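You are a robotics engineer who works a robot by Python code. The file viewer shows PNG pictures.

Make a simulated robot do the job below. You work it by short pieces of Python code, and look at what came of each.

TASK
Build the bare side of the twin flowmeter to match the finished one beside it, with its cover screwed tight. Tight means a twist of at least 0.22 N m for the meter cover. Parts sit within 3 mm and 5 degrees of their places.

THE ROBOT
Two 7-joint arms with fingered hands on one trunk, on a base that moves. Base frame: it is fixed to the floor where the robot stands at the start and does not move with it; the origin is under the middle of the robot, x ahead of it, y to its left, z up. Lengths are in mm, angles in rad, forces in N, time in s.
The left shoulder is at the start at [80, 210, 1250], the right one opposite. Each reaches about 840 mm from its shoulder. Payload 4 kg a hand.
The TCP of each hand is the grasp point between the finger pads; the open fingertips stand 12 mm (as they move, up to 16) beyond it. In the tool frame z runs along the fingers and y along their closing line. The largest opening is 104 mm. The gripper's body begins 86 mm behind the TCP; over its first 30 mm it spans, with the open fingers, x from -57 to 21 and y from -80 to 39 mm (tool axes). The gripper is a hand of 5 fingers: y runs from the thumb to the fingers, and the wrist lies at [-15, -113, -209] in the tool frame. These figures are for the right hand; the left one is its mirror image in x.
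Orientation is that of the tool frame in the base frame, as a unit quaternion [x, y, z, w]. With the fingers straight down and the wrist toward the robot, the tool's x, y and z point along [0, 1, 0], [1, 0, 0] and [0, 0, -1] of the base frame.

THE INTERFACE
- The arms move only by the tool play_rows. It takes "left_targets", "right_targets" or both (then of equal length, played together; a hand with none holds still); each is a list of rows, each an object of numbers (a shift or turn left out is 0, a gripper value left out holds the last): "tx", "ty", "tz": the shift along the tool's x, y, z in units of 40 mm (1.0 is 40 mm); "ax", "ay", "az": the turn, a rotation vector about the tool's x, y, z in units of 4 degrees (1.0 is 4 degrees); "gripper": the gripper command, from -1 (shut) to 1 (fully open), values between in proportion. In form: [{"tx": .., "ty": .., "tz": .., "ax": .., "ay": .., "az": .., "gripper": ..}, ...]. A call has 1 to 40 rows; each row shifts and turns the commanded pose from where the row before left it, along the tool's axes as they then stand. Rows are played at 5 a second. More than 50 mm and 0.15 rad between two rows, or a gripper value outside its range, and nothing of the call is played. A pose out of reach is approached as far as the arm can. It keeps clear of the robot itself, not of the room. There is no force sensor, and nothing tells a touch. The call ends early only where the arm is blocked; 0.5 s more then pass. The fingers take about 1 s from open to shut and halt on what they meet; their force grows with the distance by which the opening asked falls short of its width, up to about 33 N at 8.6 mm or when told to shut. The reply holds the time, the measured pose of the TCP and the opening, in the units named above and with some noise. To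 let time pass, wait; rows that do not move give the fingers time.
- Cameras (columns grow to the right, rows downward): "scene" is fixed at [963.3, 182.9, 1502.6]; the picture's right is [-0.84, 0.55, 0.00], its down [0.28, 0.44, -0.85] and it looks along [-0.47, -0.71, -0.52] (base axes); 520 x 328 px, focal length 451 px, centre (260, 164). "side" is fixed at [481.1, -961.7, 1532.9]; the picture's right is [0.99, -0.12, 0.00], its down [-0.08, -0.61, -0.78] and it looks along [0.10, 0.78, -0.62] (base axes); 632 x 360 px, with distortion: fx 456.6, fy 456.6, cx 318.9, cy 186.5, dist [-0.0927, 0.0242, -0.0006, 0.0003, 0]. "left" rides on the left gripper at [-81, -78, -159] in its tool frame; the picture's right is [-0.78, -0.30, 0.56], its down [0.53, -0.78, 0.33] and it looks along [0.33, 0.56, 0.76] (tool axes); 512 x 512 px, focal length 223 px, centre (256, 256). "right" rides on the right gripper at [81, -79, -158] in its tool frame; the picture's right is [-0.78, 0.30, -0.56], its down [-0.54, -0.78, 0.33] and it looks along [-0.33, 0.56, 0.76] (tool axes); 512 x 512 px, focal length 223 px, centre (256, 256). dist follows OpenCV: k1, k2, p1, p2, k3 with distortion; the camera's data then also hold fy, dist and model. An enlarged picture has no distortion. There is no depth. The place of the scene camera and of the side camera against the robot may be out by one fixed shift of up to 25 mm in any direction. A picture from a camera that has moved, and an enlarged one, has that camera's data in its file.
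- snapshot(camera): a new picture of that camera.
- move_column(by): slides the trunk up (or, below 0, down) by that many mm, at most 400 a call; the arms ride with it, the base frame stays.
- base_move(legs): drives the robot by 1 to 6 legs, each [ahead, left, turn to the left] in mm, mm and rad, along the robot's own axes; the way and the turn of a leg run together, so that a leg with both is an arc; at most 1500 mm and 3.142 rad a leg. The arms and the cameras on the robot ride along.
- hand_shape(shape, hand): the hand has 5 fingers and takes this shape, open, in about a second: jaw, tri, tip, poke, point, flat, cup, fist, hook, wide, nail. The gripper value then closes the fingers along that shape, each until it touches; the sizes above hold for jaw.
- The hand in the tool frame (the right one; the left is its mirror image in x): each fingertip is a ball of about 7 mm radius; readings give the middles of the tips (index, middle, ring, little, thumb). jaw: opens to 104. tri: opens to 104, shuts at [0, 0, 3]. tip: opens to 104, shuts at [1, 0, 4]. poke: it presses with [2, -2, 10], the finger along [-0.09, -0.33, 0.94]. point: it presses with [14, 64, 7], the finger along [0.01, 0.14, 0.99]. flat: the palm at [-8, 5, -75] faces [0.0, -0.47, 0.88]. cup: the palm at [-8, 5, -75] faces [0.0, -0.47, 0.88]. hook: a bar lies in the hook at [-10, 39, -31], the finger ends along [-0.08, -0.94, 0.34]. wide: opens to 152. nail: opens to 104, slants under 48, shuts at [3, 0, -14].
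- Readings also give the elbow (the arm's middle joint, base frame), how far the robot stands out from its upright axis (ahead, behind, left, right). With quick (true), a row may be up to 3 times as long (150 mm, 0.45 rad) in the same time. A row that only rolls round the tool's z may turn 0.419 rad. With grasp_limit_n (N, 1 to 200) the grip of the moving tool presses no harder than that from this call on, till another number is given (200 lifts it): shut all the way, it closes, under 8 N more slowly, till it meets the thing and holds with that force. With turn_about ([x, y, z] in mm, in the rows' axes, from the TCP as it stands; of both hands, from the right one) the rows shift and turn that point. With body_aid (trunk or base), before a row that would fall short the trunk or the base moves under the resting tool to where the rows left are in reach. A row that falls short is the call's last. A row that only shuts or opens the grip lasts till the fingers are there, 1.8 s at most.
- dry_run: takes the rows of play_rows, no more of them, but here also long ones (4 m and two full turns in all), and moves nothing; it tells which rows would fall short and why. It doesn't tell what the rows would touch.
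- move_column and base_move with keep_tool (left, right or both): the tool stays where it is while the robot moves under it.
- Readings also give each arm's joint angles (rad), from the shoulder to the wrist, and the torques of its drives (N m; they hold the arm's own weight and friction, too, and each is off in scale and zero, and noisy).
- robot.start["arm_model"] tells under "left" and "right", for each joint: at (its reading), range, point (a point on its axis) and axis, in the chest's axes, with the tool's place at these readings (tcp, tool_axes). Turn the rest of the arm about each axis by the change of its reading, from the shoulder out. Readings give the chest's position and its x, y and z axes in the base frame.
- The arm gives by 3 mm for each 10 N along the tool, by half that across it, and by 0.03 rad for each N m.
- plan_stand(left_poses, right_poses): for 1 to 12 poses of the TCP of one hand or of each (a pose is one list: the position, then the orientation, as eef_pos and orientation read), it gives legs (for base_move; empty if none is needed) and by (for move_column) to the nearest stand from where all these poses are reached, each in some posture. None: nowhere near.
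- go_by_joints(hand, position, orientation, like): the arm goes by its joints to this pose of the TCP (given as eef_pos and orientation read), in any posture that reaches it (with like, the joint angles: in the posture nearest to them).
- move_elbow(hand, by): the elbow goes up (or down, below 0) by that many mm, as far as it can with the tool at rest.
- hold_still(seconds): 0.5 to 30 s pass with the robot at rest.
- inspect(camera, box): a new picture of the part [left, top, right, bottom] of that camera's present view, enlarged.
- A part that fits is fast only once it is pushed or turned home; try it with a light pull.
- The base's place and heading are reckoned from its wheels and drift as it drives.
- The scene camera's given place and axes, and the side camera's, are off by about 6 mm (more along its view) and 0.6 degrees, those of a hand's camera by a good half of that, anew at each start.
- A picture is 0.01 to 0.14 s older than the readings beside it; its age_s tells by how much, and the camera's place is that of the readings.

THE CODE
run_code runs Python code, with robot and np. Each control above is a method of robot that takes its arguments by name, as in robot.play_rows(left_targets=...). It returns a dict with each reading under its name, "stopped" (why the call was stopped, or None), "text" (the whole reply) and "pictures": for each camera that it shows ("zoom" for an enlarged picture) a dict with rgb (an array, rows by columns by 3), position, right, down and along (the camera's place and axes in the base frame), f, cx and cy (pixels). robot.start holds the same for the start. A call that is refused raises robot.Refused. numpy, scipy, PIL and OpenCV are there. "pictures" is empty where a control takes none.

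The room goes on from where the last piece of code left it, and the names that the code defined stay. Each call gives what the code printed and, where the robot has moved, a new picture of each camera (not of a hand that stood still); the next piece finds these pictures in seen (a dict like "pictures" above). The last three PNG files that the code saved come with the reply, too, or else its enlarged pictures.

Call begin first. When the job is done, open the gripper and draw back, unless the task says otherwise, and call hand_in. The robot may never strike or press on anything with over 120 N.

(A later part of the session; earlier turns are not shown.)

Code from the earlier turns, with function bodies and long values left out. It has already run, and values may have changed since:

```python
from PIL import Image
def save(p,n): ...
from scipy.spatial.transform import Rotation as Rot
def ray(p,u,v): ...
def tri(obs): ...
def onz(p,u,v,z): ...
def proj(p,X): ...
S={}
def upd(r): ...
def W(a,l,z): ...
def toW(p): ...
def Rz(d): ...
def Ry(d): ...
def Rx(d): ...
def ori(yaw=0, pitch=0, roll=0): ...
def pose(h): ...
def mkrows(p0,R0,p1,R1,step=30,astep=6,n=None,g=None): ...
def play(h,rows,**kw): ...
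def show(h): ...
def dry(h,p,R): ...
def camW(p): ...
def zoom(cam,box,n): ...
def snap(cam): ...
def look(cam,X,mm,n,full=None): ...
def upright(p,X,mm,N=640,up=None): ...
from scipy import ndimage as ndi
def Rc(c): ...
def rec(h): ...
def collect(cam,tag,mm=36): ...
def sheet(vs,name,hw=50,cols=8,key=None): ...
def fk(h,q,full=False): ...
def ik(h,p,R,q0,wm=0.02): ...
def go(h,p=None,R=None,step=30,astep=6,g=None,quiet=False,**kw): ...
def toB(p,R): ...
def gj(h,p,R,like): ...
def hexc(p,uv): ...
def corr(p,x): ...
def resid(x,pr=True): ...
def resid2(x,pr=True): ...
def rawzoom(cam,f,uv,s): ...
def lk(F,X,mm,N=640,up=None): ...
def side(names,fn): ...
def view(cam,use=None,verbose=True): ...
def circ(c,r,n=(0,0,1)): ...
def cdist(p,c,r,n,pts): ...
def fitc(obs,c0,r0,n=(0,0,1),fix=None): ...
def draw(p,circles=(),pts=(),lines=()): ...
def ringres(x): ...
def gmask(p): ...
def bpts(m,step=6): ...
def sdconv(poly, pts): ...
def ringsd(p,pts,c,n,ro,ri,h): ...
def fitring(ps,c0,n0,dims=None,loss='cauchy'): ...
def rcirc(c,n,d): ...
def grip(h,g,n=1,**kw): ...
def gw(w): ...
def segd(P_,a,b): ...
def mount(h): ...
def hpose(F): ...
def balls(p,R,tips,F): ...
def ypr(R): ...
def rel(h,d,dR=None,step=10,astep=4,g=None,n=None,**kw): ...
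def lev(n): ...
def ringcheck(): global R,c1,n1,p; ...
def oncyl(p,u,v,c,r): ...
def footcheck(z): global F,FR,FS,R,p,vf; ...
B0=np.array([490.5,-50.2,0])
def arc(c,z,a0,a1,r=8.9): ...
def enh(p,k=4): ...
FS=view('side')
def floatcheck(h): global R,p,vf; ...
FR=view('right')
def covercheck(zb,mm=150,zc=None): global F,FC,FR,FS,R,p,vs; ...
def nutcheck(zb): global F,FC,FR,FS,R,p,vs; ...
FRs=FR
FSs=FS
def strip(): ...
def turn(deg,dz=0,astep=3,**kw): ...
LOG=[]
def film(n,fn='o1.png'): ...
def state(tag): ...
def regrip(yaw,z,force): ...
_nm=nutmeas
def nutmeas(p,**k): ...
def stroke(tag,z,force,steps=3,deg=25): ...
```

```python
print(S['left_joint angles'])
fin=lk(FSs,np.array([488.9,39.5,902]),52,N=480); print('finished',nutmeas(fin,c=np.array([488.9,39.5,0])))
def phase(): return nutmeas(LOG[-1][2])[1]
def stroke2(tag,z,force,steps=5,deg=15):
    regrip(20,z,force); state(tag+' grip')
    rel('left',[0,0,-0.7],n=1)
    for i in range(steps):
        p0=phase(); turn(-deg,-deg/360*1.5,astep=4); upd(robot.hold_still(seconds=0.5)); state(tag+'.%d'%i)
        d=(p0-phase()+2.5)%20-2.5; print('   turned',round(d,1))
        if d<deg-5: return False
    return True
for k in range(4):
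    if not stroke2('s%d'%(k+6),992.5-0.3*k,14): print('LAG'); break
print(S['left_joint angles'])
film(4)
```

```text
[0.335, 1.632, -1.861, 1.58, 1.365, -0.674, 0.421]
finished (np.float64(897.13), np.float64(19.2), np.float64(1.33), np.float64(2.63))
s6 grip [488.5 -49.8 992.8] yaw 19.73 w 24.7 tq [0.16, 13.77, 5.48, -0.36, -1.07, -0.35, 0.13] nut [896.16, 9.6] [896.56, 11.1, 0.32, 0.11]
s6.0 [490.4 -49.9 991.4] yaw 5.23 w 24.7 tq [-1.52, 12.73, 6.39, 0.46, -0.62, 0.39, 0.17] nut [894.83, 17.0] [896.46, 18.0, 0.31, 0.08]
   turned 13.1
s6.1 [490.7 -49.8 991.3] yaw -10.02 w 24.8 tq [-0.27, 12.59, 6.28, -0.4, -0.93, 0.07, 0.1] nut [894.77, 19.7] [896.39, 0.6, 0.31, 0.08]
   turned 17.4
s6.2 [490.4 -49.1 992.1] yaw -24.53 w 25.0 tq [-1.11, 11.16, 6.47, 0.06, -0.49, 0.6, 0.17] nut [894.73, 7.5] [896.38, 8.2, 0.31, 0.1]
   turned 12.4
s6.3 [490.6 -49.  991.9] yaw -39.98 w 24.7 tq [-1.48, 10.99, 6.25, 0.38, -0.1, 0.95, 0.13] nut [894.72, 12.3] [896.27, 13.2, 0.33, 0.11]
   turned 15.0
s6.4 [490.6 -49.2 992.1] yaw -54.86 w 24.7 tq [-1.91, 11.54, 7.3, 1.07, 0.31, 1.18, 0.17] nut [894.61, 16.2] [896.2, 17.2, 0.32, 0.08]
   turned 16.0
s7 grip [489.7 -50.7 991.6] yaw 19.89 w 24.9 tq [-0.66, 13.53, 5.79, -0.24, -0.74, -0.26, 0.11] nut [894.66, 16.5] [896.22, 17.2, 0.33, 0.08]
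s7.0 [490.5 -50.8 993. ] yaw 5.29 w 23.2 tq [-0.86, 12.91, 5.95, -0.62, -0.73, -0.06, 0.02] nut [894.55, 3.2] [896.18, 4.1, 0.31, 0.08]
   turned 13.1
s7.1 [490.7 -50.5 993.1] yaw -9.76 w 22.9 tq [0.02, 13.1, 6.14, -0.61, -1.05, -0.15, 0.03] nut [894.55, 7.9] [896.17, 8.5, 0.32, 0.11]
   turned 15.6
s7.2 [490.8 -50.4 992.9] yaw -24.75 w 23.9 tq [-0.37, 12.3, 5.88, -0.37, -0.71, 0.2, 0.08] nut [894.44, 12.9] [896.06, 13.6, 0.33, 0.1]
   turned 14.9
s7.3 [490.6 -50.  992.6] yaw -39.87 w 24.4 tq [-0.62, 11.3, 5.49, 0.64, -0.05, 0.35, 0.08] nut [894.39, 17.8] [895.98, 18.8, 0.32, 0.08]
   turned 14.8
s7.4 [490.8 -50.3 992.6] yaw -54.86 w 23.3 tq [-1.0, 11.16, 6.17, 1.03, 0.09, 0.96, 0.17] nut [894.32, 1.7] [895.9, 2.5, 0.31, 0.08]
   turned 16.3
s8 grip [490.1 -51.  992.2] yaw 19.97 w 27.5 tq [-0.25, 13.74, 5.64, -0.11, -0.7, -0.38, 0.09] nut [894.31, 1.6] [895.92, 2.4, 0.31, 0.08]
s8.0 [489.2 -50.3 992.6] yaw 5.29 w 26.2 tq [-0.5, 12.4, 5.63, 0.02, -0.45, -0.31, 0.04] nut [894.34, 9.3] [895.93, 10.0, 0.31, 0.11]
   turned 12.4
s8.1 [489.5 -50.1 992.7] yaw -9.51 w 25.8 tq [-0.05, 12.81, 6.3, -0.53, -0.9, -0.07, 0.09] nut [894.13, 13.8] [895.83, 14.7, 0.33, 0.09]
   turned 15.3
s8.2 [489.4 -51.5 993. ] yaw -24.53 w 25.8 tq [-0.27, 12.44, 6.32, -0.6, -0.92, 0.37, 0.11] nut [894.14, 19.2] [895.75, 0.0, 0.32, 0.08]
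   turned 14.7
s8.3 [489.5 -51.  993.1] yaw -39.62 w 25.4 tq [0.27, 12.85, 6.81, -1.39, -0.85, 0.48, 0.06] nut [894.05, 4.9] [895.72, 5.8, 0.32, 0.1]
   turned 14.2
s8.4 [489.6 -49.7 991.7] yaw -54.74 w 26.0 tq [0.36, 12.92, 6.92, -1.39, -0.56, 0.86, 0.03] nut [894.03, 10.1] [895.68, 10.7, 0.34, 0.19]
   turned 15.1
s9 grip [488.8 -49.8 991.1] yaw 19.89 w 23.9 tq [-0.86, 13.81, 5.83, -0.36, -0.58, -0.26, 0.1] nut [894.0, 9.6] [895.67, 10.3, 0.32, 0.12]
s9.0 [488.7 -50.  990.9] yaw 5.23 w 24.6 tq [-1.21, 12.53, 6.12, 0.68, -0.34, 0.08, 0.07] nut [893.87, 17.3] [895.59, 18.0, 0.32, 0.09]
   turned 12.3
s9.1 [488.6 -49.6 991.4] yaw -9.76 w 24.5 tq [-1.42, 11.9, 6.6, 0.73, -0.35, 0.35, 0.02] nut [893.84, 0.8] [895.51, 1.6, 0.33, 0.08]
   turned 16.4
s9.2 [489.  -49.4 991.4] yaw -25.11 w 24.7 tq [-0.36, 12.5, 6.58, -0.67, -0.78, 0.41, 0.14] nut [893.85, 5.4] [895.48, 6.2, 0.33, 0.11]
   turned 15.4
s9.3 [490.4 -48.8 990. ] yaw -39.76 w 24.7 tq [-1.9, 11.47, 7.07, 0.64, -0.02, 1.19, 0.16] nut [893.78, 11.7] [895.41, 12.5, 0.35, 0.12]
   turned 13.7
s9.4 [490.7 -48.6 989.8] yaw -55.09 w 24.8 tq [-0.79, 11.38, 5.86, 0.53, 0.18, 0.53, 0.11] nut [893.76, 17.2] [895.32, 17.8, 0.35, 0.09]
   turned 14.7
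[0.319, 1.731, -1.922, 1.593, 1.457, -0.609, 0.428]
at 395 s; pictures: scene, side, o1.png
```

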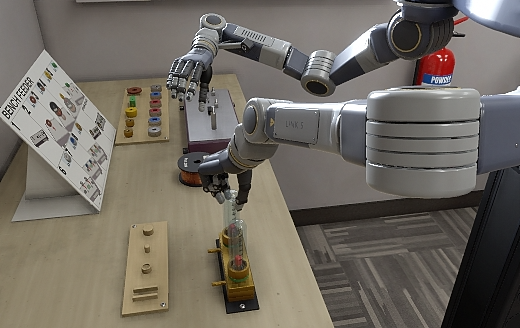

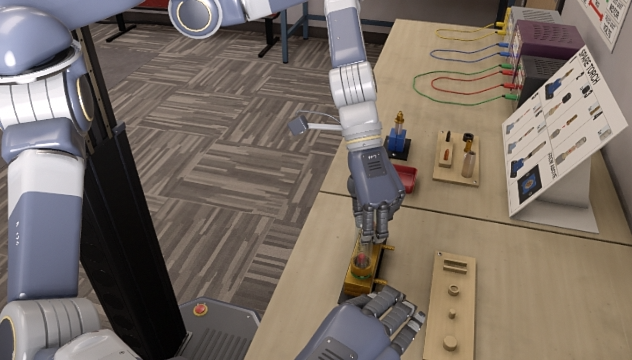

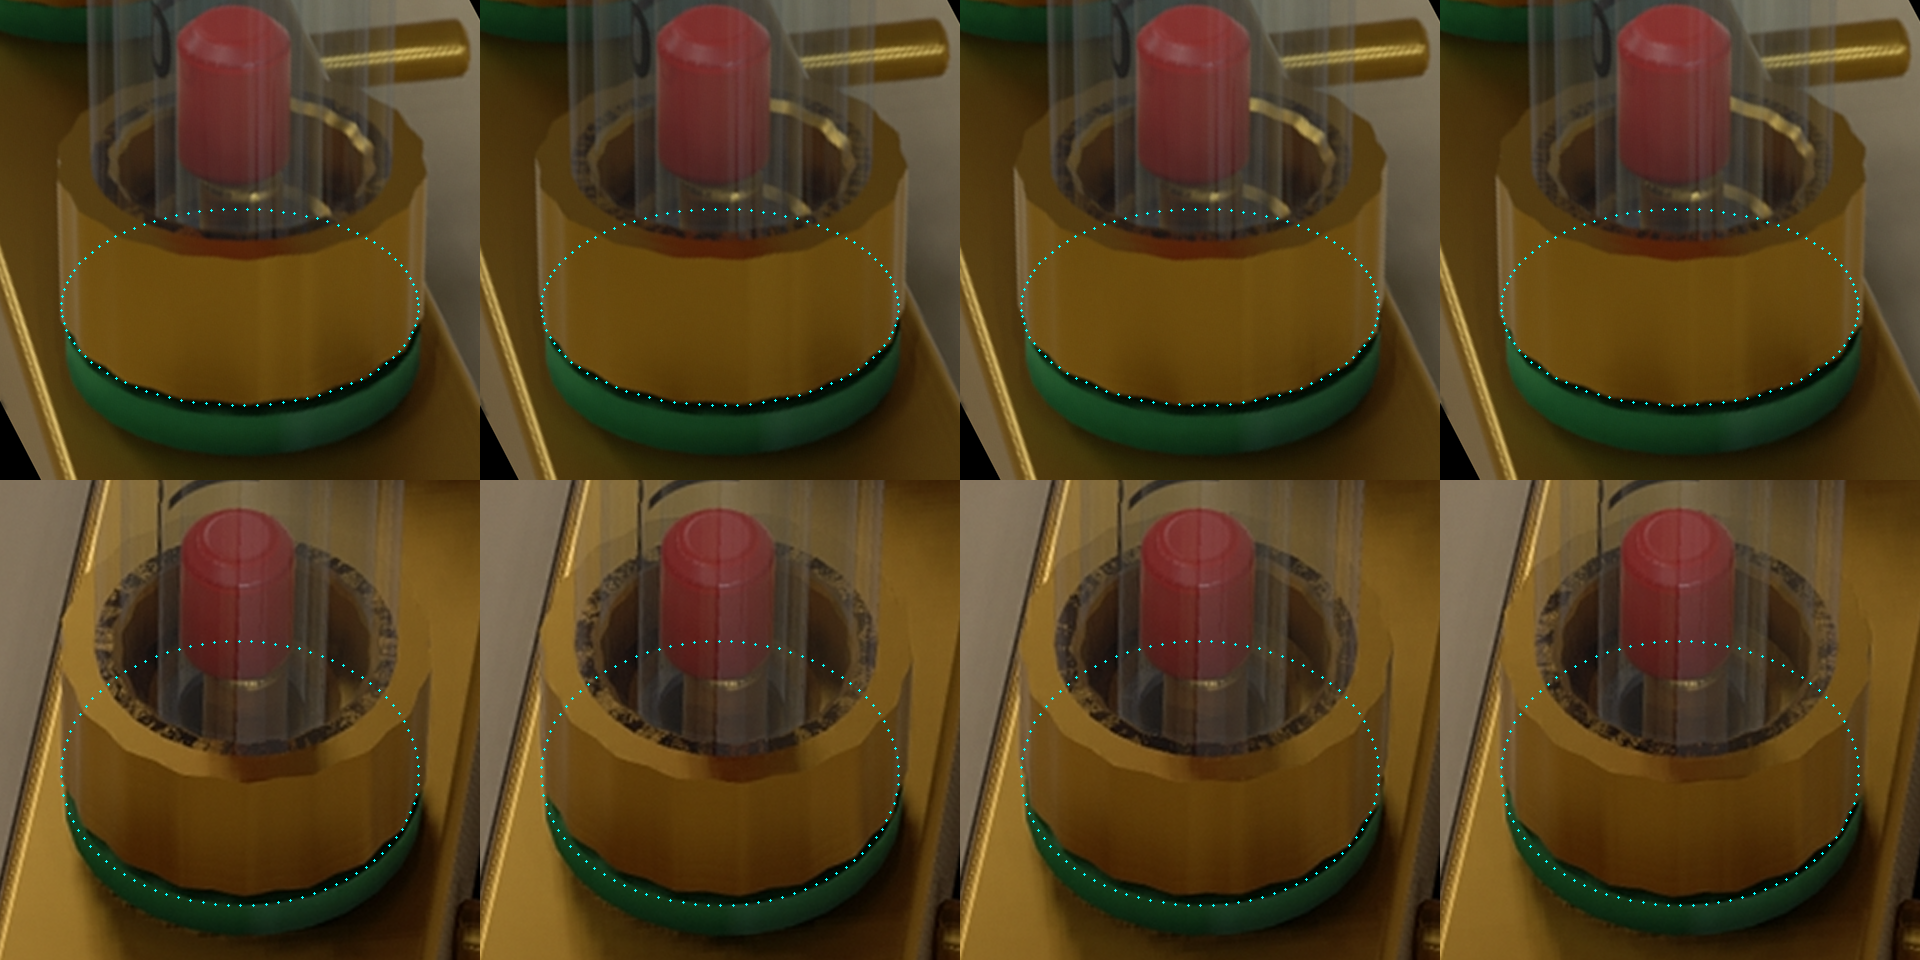

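```python
rel('left',[0,0,1.0],n=1); grip('left',gw(48),3); upd(robot.move_elbow(hand='left',by=-70)); show('left')
for k in range(4):
    if not stroke2('s%d'%(k+10),991.3-0.3*k,14): print('LAG'); break
print(S['left_joint angles'])
film(4)
```

```text
left W [489.3 -49.7 992.4] ypr [-54.97  -0.31   0.38] w 48.1 q [0.374, 1.485, -1.688, 1.592, 1.264, -0.843, 0.356] elb [ 353.  341. 1236.]
s10 grip [489.9 -49.7 991.7] yaw 20.05 w 23.7 tq [-0.36, 13.5, 6.02, 0.52, -0.96, -0.19, 0.12] nut [893.73, 16.9] [895.33, 17.8, 0.34, 0.09]
s10.0 [490.1 -50.1 990.9] yaw 5.07 w 23.6 tq [-0.34, 13.43, 6.26, 0.6, -1.19, 0.06, 0.11] nut [893.6, 4.2] [895.3, 5.0, 0.34, 0.09]
   turned 12.8
s10.1 [490.2 -49.9 990.8] yaw -9.6 w 23.6 tq [-0.31, 12.52, 6.57, 0.29, -1.13, 0.11, 0.1] nut [893.66, 10.4] [895.24, 10.9, 0.35, 0.11]
   turned 14.1
s10.2 [490.4 -49.8 990.8] yaw -24.75 w 23.7 tq [-0.06, 12.32, 7.01, 0.33, -1.1, 0.36, 0.01] nut [893.53, 15.5] [895.14, 16.3, 0.35, 0.08]
   turned 14.6
s10.3 [490.6 -50.3 990.9] yaw -39.62 w 22.7 tq [-0.22, 12.22, 7.41, 0.21, -0.91, 0.92, 0.08] nut [893.43, 20.0] [895.08, 0.5, 0.34, 0.08]
   turned 15.8
s10.4 [490.6 -50.  990.6] yaw -54.86 w 22.7 tq [0.17, 12.03, 6.18, 0.04, -0.44, 0.67, 0.05] nut [893.37, 4.5] [895.03, 5.2, 0.32, 0.08]
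   turned 15.3
s11 grip [490.2 -50.6 989.5] yaw 19.97 w 23.7 tq [-0.11, 13.78, 5.17, 0.67, -1.03, -0.27, 0.16] nut [893.5, 4.8] [895.05, 5.3, 0.32, 0.1]
s11.0 [490.3 -49.5 988.7] yaw 5.23 w 23.5 tq [0.13, 13.08, 6.26, 0.33, -1.18, -0.24, 0.07] nut [893.4, 14.0] [894.98, 14.5, 0.33, 0.11]
   turned 10.8
s11.1 [490.3 -50.  988.5] yaw -10.02 w 24.0 tq [-0.01, 13.29, 6.11, 0.18, -1.27, 0.0, 0.08] nut [893.33, 16.6] [894.9, 17.4, 0.3, 0.08]
   turned 17.1
s11.2 [490.3 -50.  988.7] yaw -25.0 w 23.1 tq [0.36, 12.56, 6.59, -0.17, -1.23, 0.18, 0.04] nut [893.25, 2.3] [894.86, 3.1, 0.29, 0.08]
   turned 14.3
s11.3 [490.1 -49.8 988.7] yaw -39.51 w 22.8 tq [0.11, 12.62, 6.87, 0.41, -0.83, 0.56, 0.07] nut [893.18, 7.5] [894.82, 8.0, 0.27, 0.1]
   turned 15.1
s11.4 [490.5 -49.4 988.7] yaw -54.63 w 23.0 tq [-0.31, 12.56, 6.85, 0.54, -0.48, 0.79, 0.08] nut [893.09, 12.9] [894.74, 13.6, 0.27, 0.09]
   turned 14.4
s12 grip [490.  -49.8 991.5] yaw 19.97 w 24.1 tq [0.13, 13.35, 5.39, 0.31, -0.98, -0.2, 0.1] nut [893.11, 13.1] [894.74, 13.5, 0.27, 0.09]
s12.0 [489.7 -49.  991.9] yaw 5.23 w 24.2 tq [0.38, 11.8, 4.78, 0.39, -0.66, -0.44, 0.03] nut [893.13, 2.0] [894.71, 2.5, 0.24, 0.07]
   turned 11.0
s12.1 [489.9 -49.1 991.7] yaw -9.5 w 24.1 tq [0.02, 11.97, 5.5, 0.16, -0.69, -0.12, 0.03] nut [893.03, 6.1] [894.69, 6.6, 0.23, 0.09]
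   turned 15.9
s12.2 [489.9 -48.9 991.8] yaw -24.53 w 24.1 tq [0.26, 12.2, 6.5, 0.5, -0.88, 0.17, 0.08] nut [893.0, 10.7] [894.64, 11.0, 0.21, 0.11]
   turned 15.6
s12.3 [490.1 -48.6 991.6] yaw -39.51 w 24.2 tq [-0.05, 11.53, 5.9, 0.67, -0.59, 0.4, 0.07] nut [892.9, 15.3] [894.55, 15.7, 0.23, 0.13]
   turned 15.3
s12.4 [491.2 -49.1 990.5] yaw -54.74 w 24.4 tq [-0.22, 11.96, 6.67, 0.63, -0.28, 0.75, 0.07] nut [892.89, 1.5] [894.51, 2.0, 0.2, 0.07]
   turned 13.7
s13 grip [490.7 -49.5 990.4] yaw 19.97 w 23.9 tq [-0.09, 13.73, 5.27, 0.21, -0.98, -0.24, 0.1] nut [892.89, 1.2] [894.53, 2.1, 0.21, 0.07]
s13.0 [490.6 -49.6 990.2] yaw 5.23 w 22.9 tq [-1.73, 10.91, 5.44, 1.42, -0.06, 0.16, 0.05] nut [892.91, 10.4] [894.56, 11.4, 0.22, 0.16]
   turned 10.7
s13.1 [491.5 -49.6 990.1] yaw -9.91 w 23.7 tq [-1.03, 10.04, 4.45, 1.13, -0.03, 0.17, 0.05] nut [892.85, 13.2] [894.47, 13.8, 0.24, 0.13]
   turned -2.4
LAG
[0.175, 1.536, -1.724, 1.656, 0.864, -1.293, 1.457]
at 465 s; pictures: scene, left, side, o1.png
```

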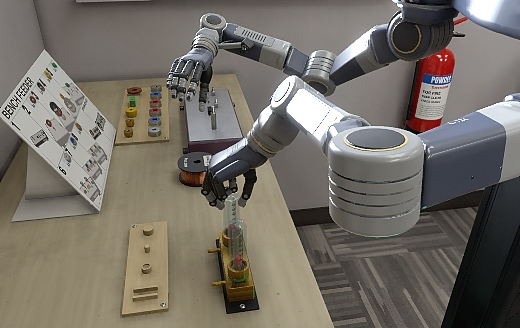

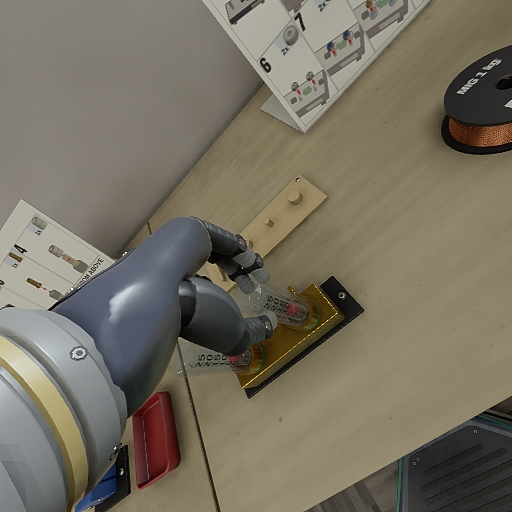

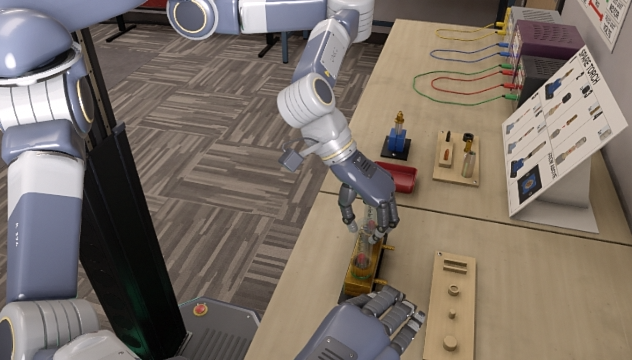

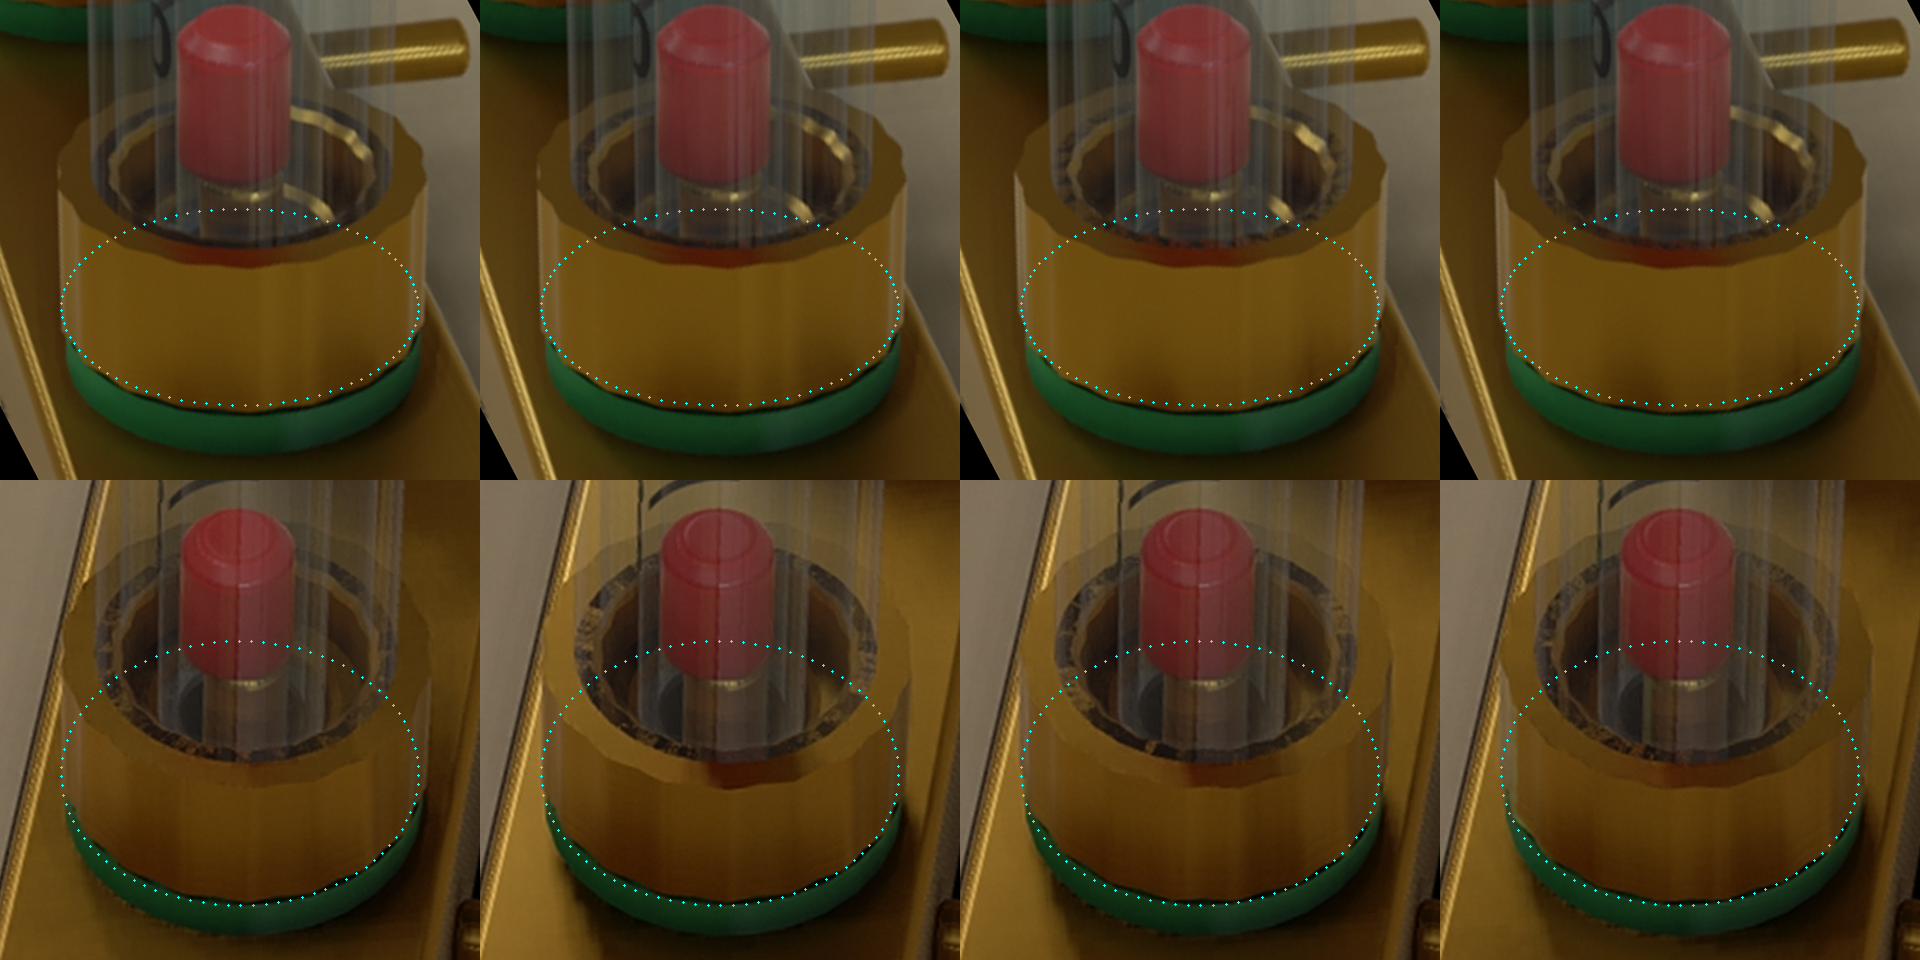

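```python
def steps(tag,n,deg=10,stop=True):
    lag=0
    for i in range(n):
        p0=phase(); turn(-deg,-deg/360*1.5,astep=3.4); upd(robot.hold_still(seconds=0.5)); state(tag+'.%d'%i)
        d=(p0-phase()+4)%20-4; print('   turned',round(d,1))
        lag=lag+1 if d<deg*0.5 else 0
        if stop and lag>=2: return False
    return True
ok=steps('s13b',4)
k=14
while ok and k<16:
    regrip(20,990.5,14); state('s%d grip'%k); rel('left',[0,0,-0.5],n=1); ok=steps('s%d'%k,7); k+=1
print(ok); film(4)
```

```text
s13b.0 [492.  -49.5 990. ] yaw -20.07 w 23.7 tq [-0.44, 11.27, 5.06, 1.76, 0.21, 0.18, -0.07] nut [892.81, 1.6] [894.43, 2.4, 0.25, 0.14]
   turned 11.4
s13b.1 [491.2 -49.  989.3] yaw -29.75 w 23.6 tq [-0.51, 11.06, 5.27, 1.21, -0.1, 0.09, 0.02] nut [892.69, 13.3] [894.43, 14.3, 0.24, 0.13]
   turned 8.1
s13b.2 [491.3 -49.2 989.3] yaw -39.98 w 23.5 tq [-0.13, 11.44, 5.48, 0.78, -0.29, 0.33, 0.04] nut [892.68, 3.5] [894.4, 4.1, 0.25, 0.14]
   turned 10.2
s13b.3 [491.5 -49.4 989.2] yaw -49.9 w 23.7 tq [0.15, 11.72, 5.54, 0.28, -0.33, 0.36, 0.0] nut [892.71, 13.0] [894.38, 13.9, 0.26, 0.15]
   turned 10.2
s14 grip [490.6 -50.5 990.3] yaw 19.81 w 23.7 tq [0.04, 13.95, 5.81, -0.05, -1.09, -0.27, 0.13] nut [892.74, 13.0] [894.39, 13.7, 0.25, 0.15]
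s14.0 [490.5 -50.4 990.2] yaw 10.13 w 23.8 tq [0.34, 13.43, 5.96, -0.44, -1.32, -0.35, 0.08] nut [892.61, 5.4] [894.34, 6.1, 0.33, 0.19]
   turned 7.6
s14.1 [490.5 -50.5 990.1] yaw 0.36 w 23.9 tq [0.43, 13.36, 6.04, -0.53, -1.29, -0.14, 0.1] nut [892.59, 14.9] [894.27, 16.1, 0.33, 0.17]
   turned 10.0
s14.2 [490.5 -50.4 990.2] yaw -9.76 w 23.4 tq [0.19, 13.25, 6.43, -0.27, -1.23, 0.04, 0.06] nut [892.55, 2.9] [894.19, 3.5, 0.43, 0.21]
   turned 12.6
s14.3 [490.7 -50.5 990.1] yaw -19.55 w 23.4 tq [-0.15, 13.02, 7.17, -0.66, -1.41, 0.73, 0.15] nut [892.49, 13.2] [894.1, 14.3, 0.47, 0.18]
   turned 9.2
s14.4 [490.8 -50.3 990.2] yaw -29.75 w 23.1 tq [-1.02, 12.54, 7.44, 0.02, -0.96, 0.98, 0.16] nut [892.5, 4.7] [894.07, 5.1, 0.51, 0.19]
   turned 9.2
s14.5 [490.8 -50.3 990.2] yaw -39.73 w 23.1 tq [-1.16, 12.34, 7.82, 0.55, -0.64, 1.28, 0.11] nut [892.45, 13.9] [894.0, 14.8, 0.49, 0.17]
   turned 10.3
s14.6 [491.  -50.1 990.2] yaw -49.54 w 23.1 tq [-1.0, 12.34, 7.81, 0.42, -0.51, 1.41, 0.11] nut [892.39, 5.1] [893.88, 5.6, 0.47, 0.24]
   turned 9.2
s15 grip [490.2 -49.3 990.3] yaw 19.81 w 24.7 tq [-0.26, 13.29, 5.82, 0.08, -1.01, -0.32, 0.1] nut [892.44, 5.2] [893.96, 5.7, 0.5, 0.22]
s15.0 [490.  -48.8 991. ] yaw 10.13 w 24.3 tq [-0.15, 12.92, 5.44, 0.23, -0.95, -0.19, 0.08] nut [892.34, 16.1] [893.89, 17.0, 0.53, 0.18]
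   turned 8.7
s15.1 [489.5 -49.2 990.3] yaw 0.11 w 23.8 tq [-0.14, 11.34, 5.14, 0.68, -0.45, -0.11, 0.05] nut [892.35, 6.5] [893.83, 7.3, 0.41, 0.24]
   turned 9.7
s15.2 [489.4 -50.  990.7] yaw -9.86 w 23.7 tq [-1.38, 11.85, 6.51, 0.69, -0.76, 0.5, 0.15] nut [892.11, 15.5] [893.69, 16.2, 0.49, 0.2]
   turned 11.1
s15.3 [489.6 -49.5 990.5] yaw -19.81 w 24.0 tq [-0.63, 11.98, 6.66, 0.76, -0.56, 0.34, 0.06] nut [892.17, 7.4] [893.68, 8.2, 0.47, 0.24]
   turned 8.0
s15.4 [490.  -49.3 990.5] yaw -29.61 w 24.0 tq [-0.23, 12.46, 6.83, 0.17, -0.81, 0.37, 0.01] nut [892.1, 19.0] [893.66, 19.9, 0.49, 0.22]
   turned 8.3
s15.5 [490.2 -49.3 990.5] yaw -39.73 w 24.0 tq [-0.07, 12.41, 7.5, 0.43, -0.74, 0.72, 0.02] nut [892.1, 9.5] [893.63, 10.5, 0.48, 0.23]
   turned 9.4
s15.6 [490.5 -49.  990.1] yaw -49.67 w 24.1 tq [-0.12, 12.56, 7.24, 0.19, -0.54, 0.86, -0.04] nut [892.14, 1.0] [893.57, 1.7, 0.46, 0.22]
   turned 8.8
True
at 511 s; pictures: scene, left, side, o1.png
```

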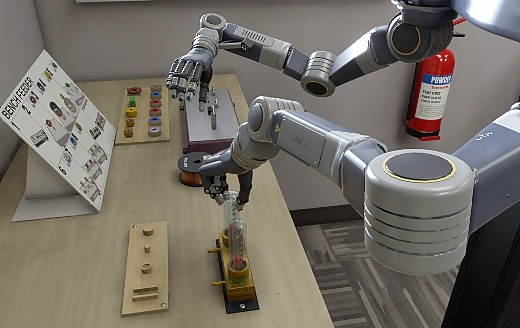

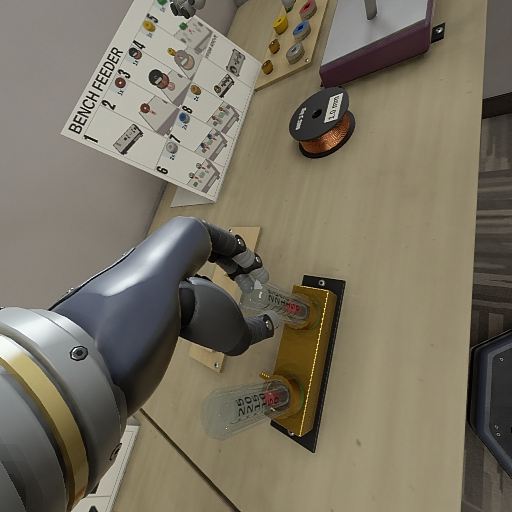

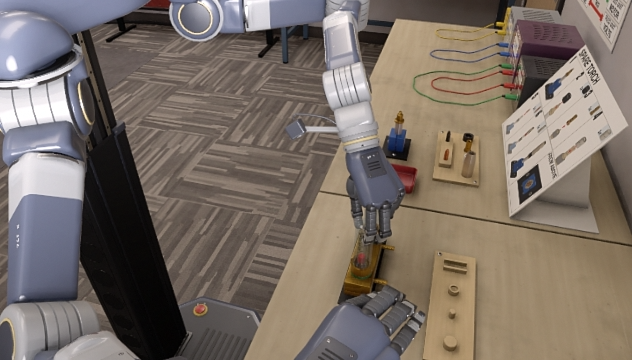

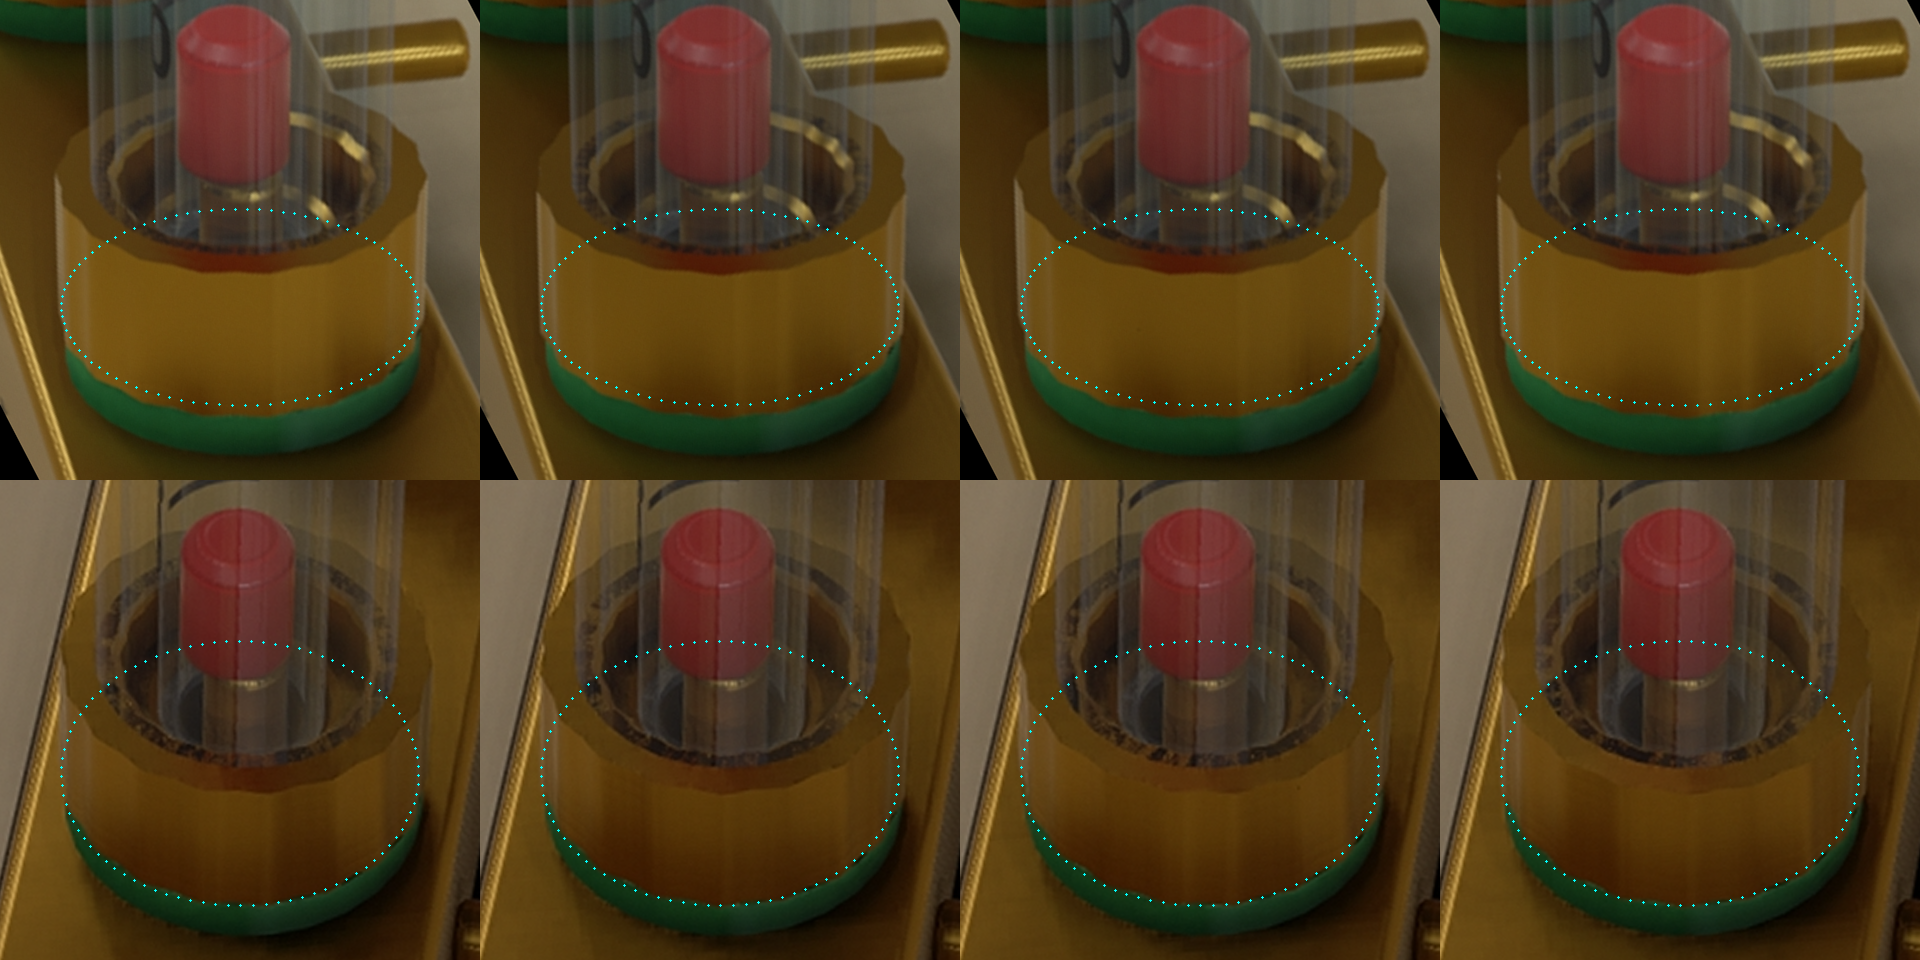

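```python
regrip(20,990.0,20); state('s16 grip'); ok=steps('s16',7)
print(ok,[l[7] for l in LOG[-2:]]); film(4)
F=view('left',verbose=False); side([lk(F,B0+[0,0,975],90)],'o2.png')
```

```text
s16 grip [490.8 -48.5 989.1] yaw 19.73 w 24.4 tq [-0.05, 13.43, 5.48, 0.45, -0.8, -0.36, 0.03] nut [892.06, 19.4] [893.66, 0.5, 0.52, 0.21]
s16.0 [490.7 -47.8 989.2] yaw 10.29 w 23.2 tq [-1.37, 13.36, 6.83, 0.21, -1.24, 0.44, 0.09] nut [892.13, 17.8] [893.59, 18.5, 0.51, 0.21]
   turned 2.0
s16.1 [490.8 -48.3 989.2] yaw 0.52 w 22.7 tq [-1.53, 13.0, 6.93, 0.27, -1.25, 0.62, -0.03] nut [892.06, 8.9] [893.57, 9.0, 0.49, 0.24]
   turned 9.5
s16.2 [490.2 -47.9 989.7] yaw -9.61 w 22.4 tq [-1.56, 12.63, 7.27, 0.8, -1.03, 0.99, -0.02] nut [892.04, 3.5] [893.52, 3.9, 0.5, 0.22]
   turned 5.1
s16.3 [492.  -47.  988.8] yaw -19.34 w 22.0 tq [-2.51, 12.74, 7.77, 0.96, -1.04, 1.45, -0.03] nut [892.99, 15.7] [893.54, 19.3, 0.53, 0.21]
   turned 4.6
s16.4 [492.7 -47.5 988.6] yaw -29.03 w 20.9 tq [-2.53, 12.11, 7.89, 2.01, -0.53, 1.66, 0.0] nut [893.01, 11.4] [893.57, 15.2, 0.53, 0.2]
   turned 4.1
False [[[-9.1, 19.5, 3.7], [8.7, 15.9, 3.8], [24.9, -3.7, -65.8], [36.9, -5.8, -70.2], [-0.2, -19.3, 3.5]], [[-8.4, 19.6, 5.6], [9.2, 16.4, 4.8], [24.9, -3.7, -65.8], [36.9, -5.8, -70.2], [-1.0, -20.3, 3.2]]]
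at 529 s; pictures: scene, left, side, o1.png, o2.png
```

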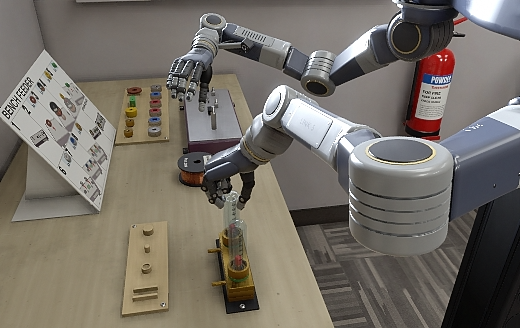

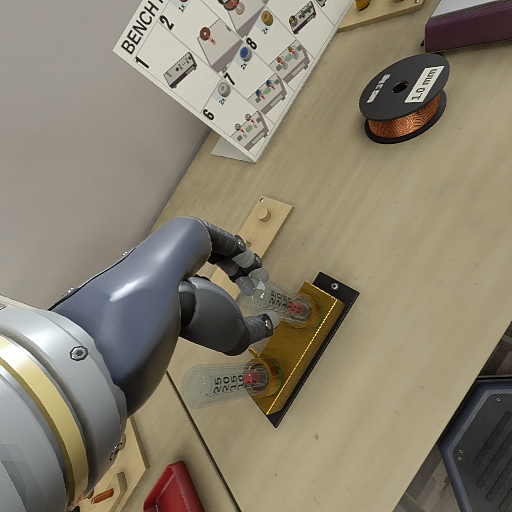

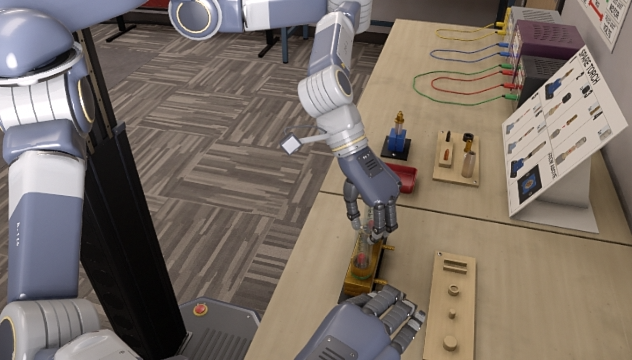

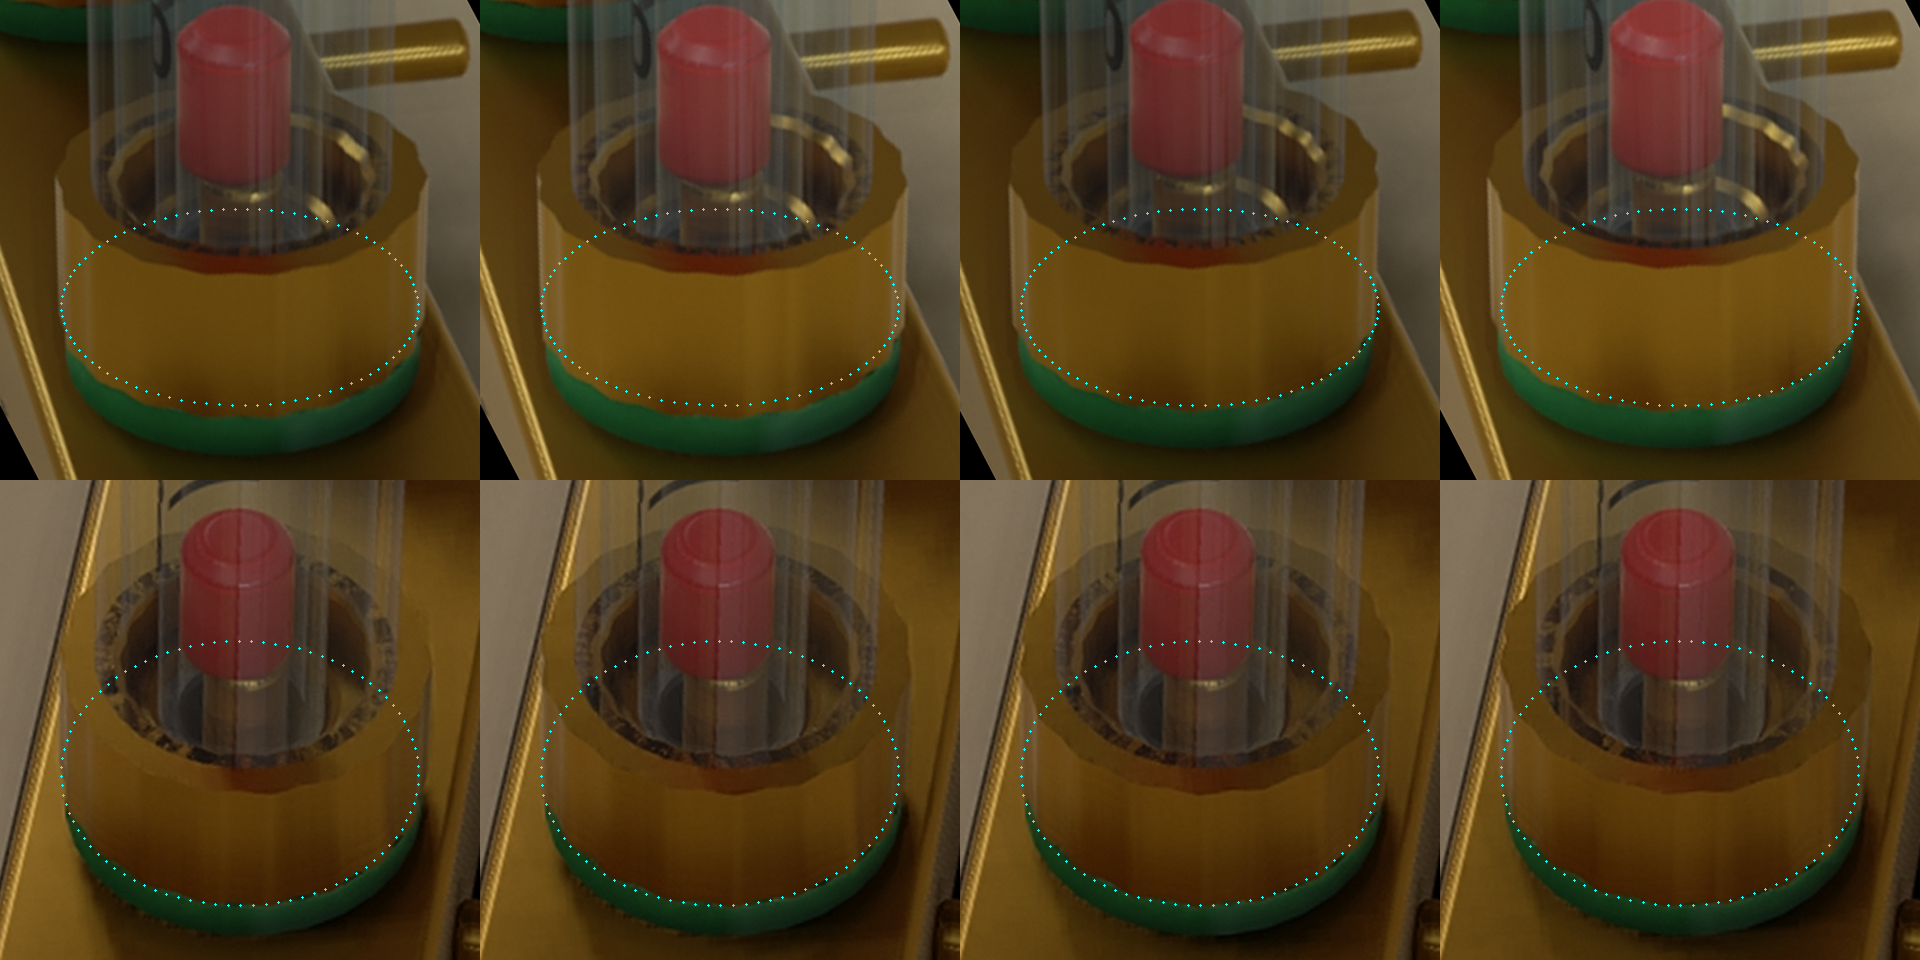

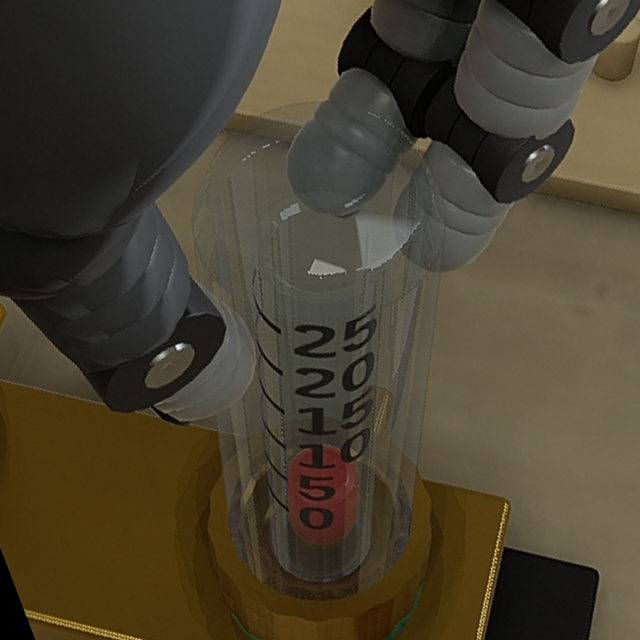

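```python
def tq(n=4):
    T=[]
    for i in range(n): upd(robot.hold_still(seconds=0.5)); T.append(S['left_joint torques'])
    return np.array(T)
def jac(h,q,pt):
    p0,R0=fk(h,q); J=np.zeros((6,7)); loc=(pt-p0)@R0
    for i in range(7):
        d=np.array(q,float); d[i]+=1e-4; p1,R1=fk(h,d)
        J[:3,i]=((p1+R1@loc)-pt)/1e-4/1000; J[3:,i]=Rot.from_matrix(R1@R0.T).as_rotvec()/1e-4
    return J
def wrench(dt,q):
    J=jac('left',q,fk('left',q)[0]); sig=np.array([.3,.3,.3,.3,.08,.08,.025]); pri=np.array([15,15,15,.3,.3,2])
    M=np.vstack([J.T/sig[:,None],np.diag(1/pri)]); w=np.linalg.lstsq(M,np.r_[dt/sig,np.zeros(6)],rcond=None)[0]
    return w.round(2), np.sqrt(np.diag(np.linalg.inv(M.T@M))).round(2), (dt-J.T@w).round(2)
T1=tq(); q1=S['left_joint angles']; print(T1); state('held')
grip('left',gw(48),3); T0=tq(); print(T0); state('free')
print(wrench(T1.mean(0)-T0.mean(0),q1))
```

```text
[[-2.78 11.94  7.99  1.87 -0.5   1.69 -0.06]
 [-3.25 12.27  8.38  2.   -0.64  1.63 -0.05]
 [-3.09 12.39  8.28  1.94 -0.57  1.75 -0.04]
 [-2.51 12.64  8.3   2.13 -0.59  1.7  -0.09]]
held [492.6 -47.5 988.3] yaw -29.03 w 22.2 tq [-2.51, 12.64, 8.3, 2.13, -0.59, 1.7, -0.09] nut [893.05, 11.0] [893.57, 14.7, 0.55, 0.19]
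[[-0.03 12.39  6.13  0.44 -0.6   0.39  0.08]
 [ 0.07 12.01  6.26  0.68 -0.59  0.37  0.05]
 [-0.34 11.87  6.08  0.51 -0.61  0.35  0.08]
 [-0.13 11.94  6.33  0.54 -0.59  0.4   0.11]]
free [490.2 -50.2 989.9] yaw -29.97 w 47.4 tq [-0.13, 11.94, 6.33, 0.54, -0.59, 0.4, 0.11] nut [893.82, 0.3] [893.55, 15.3, 0.53, 0.2]
(array([-1.26, -4.98,  2.85,  0.2 , -0.03, -0.31]), array([0.87, 0.92, 0.85, 0.19, 0.19, 0.1 ]), array([-0.13, -0.04,  0.09, -0.07, -0.  , -0.02, -0.  ]))
at 535 s; pictures: scene, left, side, 1586_zoom.png, 1592_zoom.png, 1593_zoom.png
```

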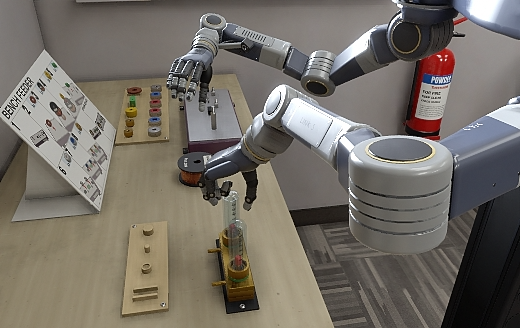

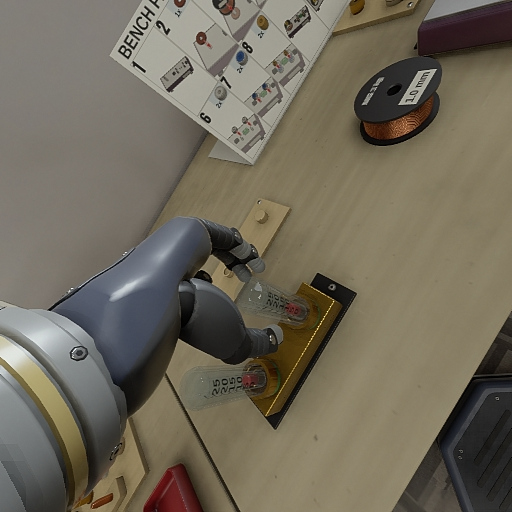

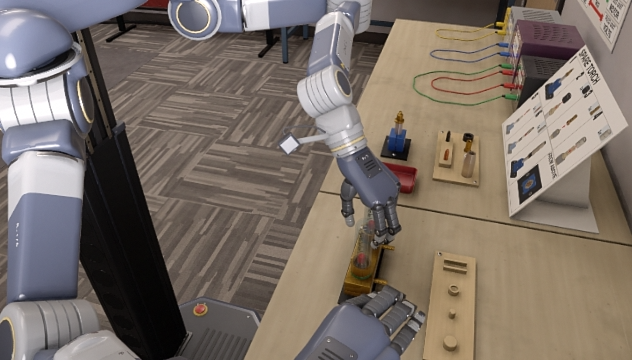

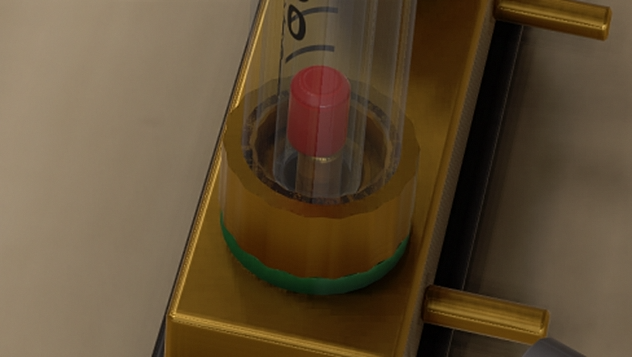

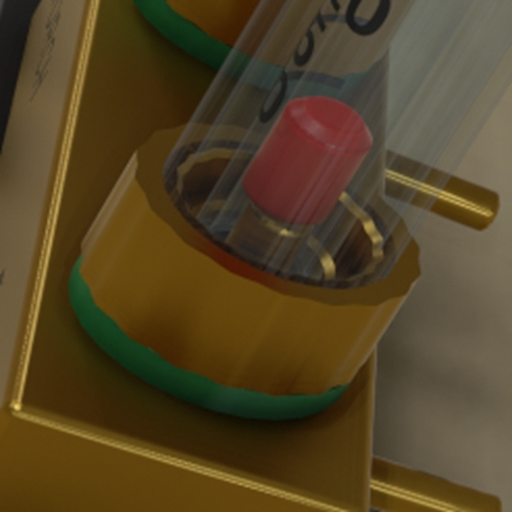

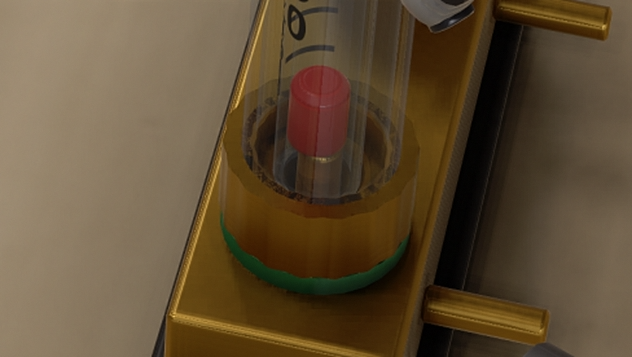

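```python
regrip(10,990.0,28); state('s17 grip'); steps('s17',4,stop=False)
T1=tq(); q1=S['left_joint angles']; state('held'); F=view('left',verbose=False); y1=ypr(hpose(F)[1])
grip('left',gw(48),3); T0=tq(); state('free'); F=view('left',verbose=False); y0=ypr(hpose(F)[1])
print(T1.mean(0).round(2),T0.mean(0).round(2),wrench(T1.mean(0)-T0.mean(0),q1),y1,y0)
film(4)
```

```text
s17 grip [489.1 -49.9 991.9] yaw 10.13 w 21.9 tq [-0.74, 13.3, 6.0, -0.31, -0.8, -0.05, 0.1] nut [893.9, 0.4] [893.57, 15.3, 0.58, 0.21]
s17.0 [489.5 -48.  989.9] yaw -0.05 w 21.4 tq [-1.78, 12.56, 7.27, 0.47, -0.98, 0.95, 0.12] nut [893.95, 0.4] [893.58, 15.2, 0.55, 0.2]
   turned 0.1
s17.1 [489.1 -48.1 991.3] yaw -9.25 w 21.4 tq [-2.66, 12.14, 7.63, 1.04, -1.07, 1.38, 0.07] nut [892.89, 6.2] [893.55, 13.4, 0.54, 0.21]
   turned 1.8
s17.2 [489.5 -47.7 991.5] yaw -19.19 w 21.0 tq [-2.56, 11.57, 7.64, 1.33, -0.72, 1.48, -0.09] nut [892.97, 15.7] [893.53, 2.1, 0.52, 0.22]
   turned 11.3
s17.3 [492.1 -46.1 990.4] yaw -28.52 w 21.0 tq [-2.98, 11.14, 7.41, 1.69, -0.44, 1.86, -0.13] nut [892.9, 8.4] [893.58, 14.8, 0.55, 0.2]
   turned 7.3
held [492.1 -46.1 990.4] yaw -28.52 w 21.0 tq [-3.49, 11.31, 7.32, 1.63, -0.44, 1.87, -0.18] nut [892.85, 8.5] [893.58, 14.9, 0.56, 0.19]
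free [489.1 -50.9 990.2] yaw -29.86 w 48.0 tq [-0.25, 12.04, 6.44, 0.21, -0.59, 0.37, 0.08] nut [892.45, 12.8] [893.5, 15.4, 0.55, 0.2]
[-3.23 11.28  7.34  1.81 -0.43  1.86 -0.16] [-0.26 11.99  6.42  0.26 -0.62  0.38  0.06] (array([-0.68, -5.54, -0.82,  0.02, -0.05, -0.51]), array([0.87, 0.93, 0.85, 0.19, 0.19, 0.1 ]), array([-0.02,  0.05, -0.06,  0.02, -0.  ,  0.  ,  0.  ])) [-28.64   0.66   0.37] [-29.93   0.44  -0.05]
at 554 s; pictures: scene, side, o1.png
```

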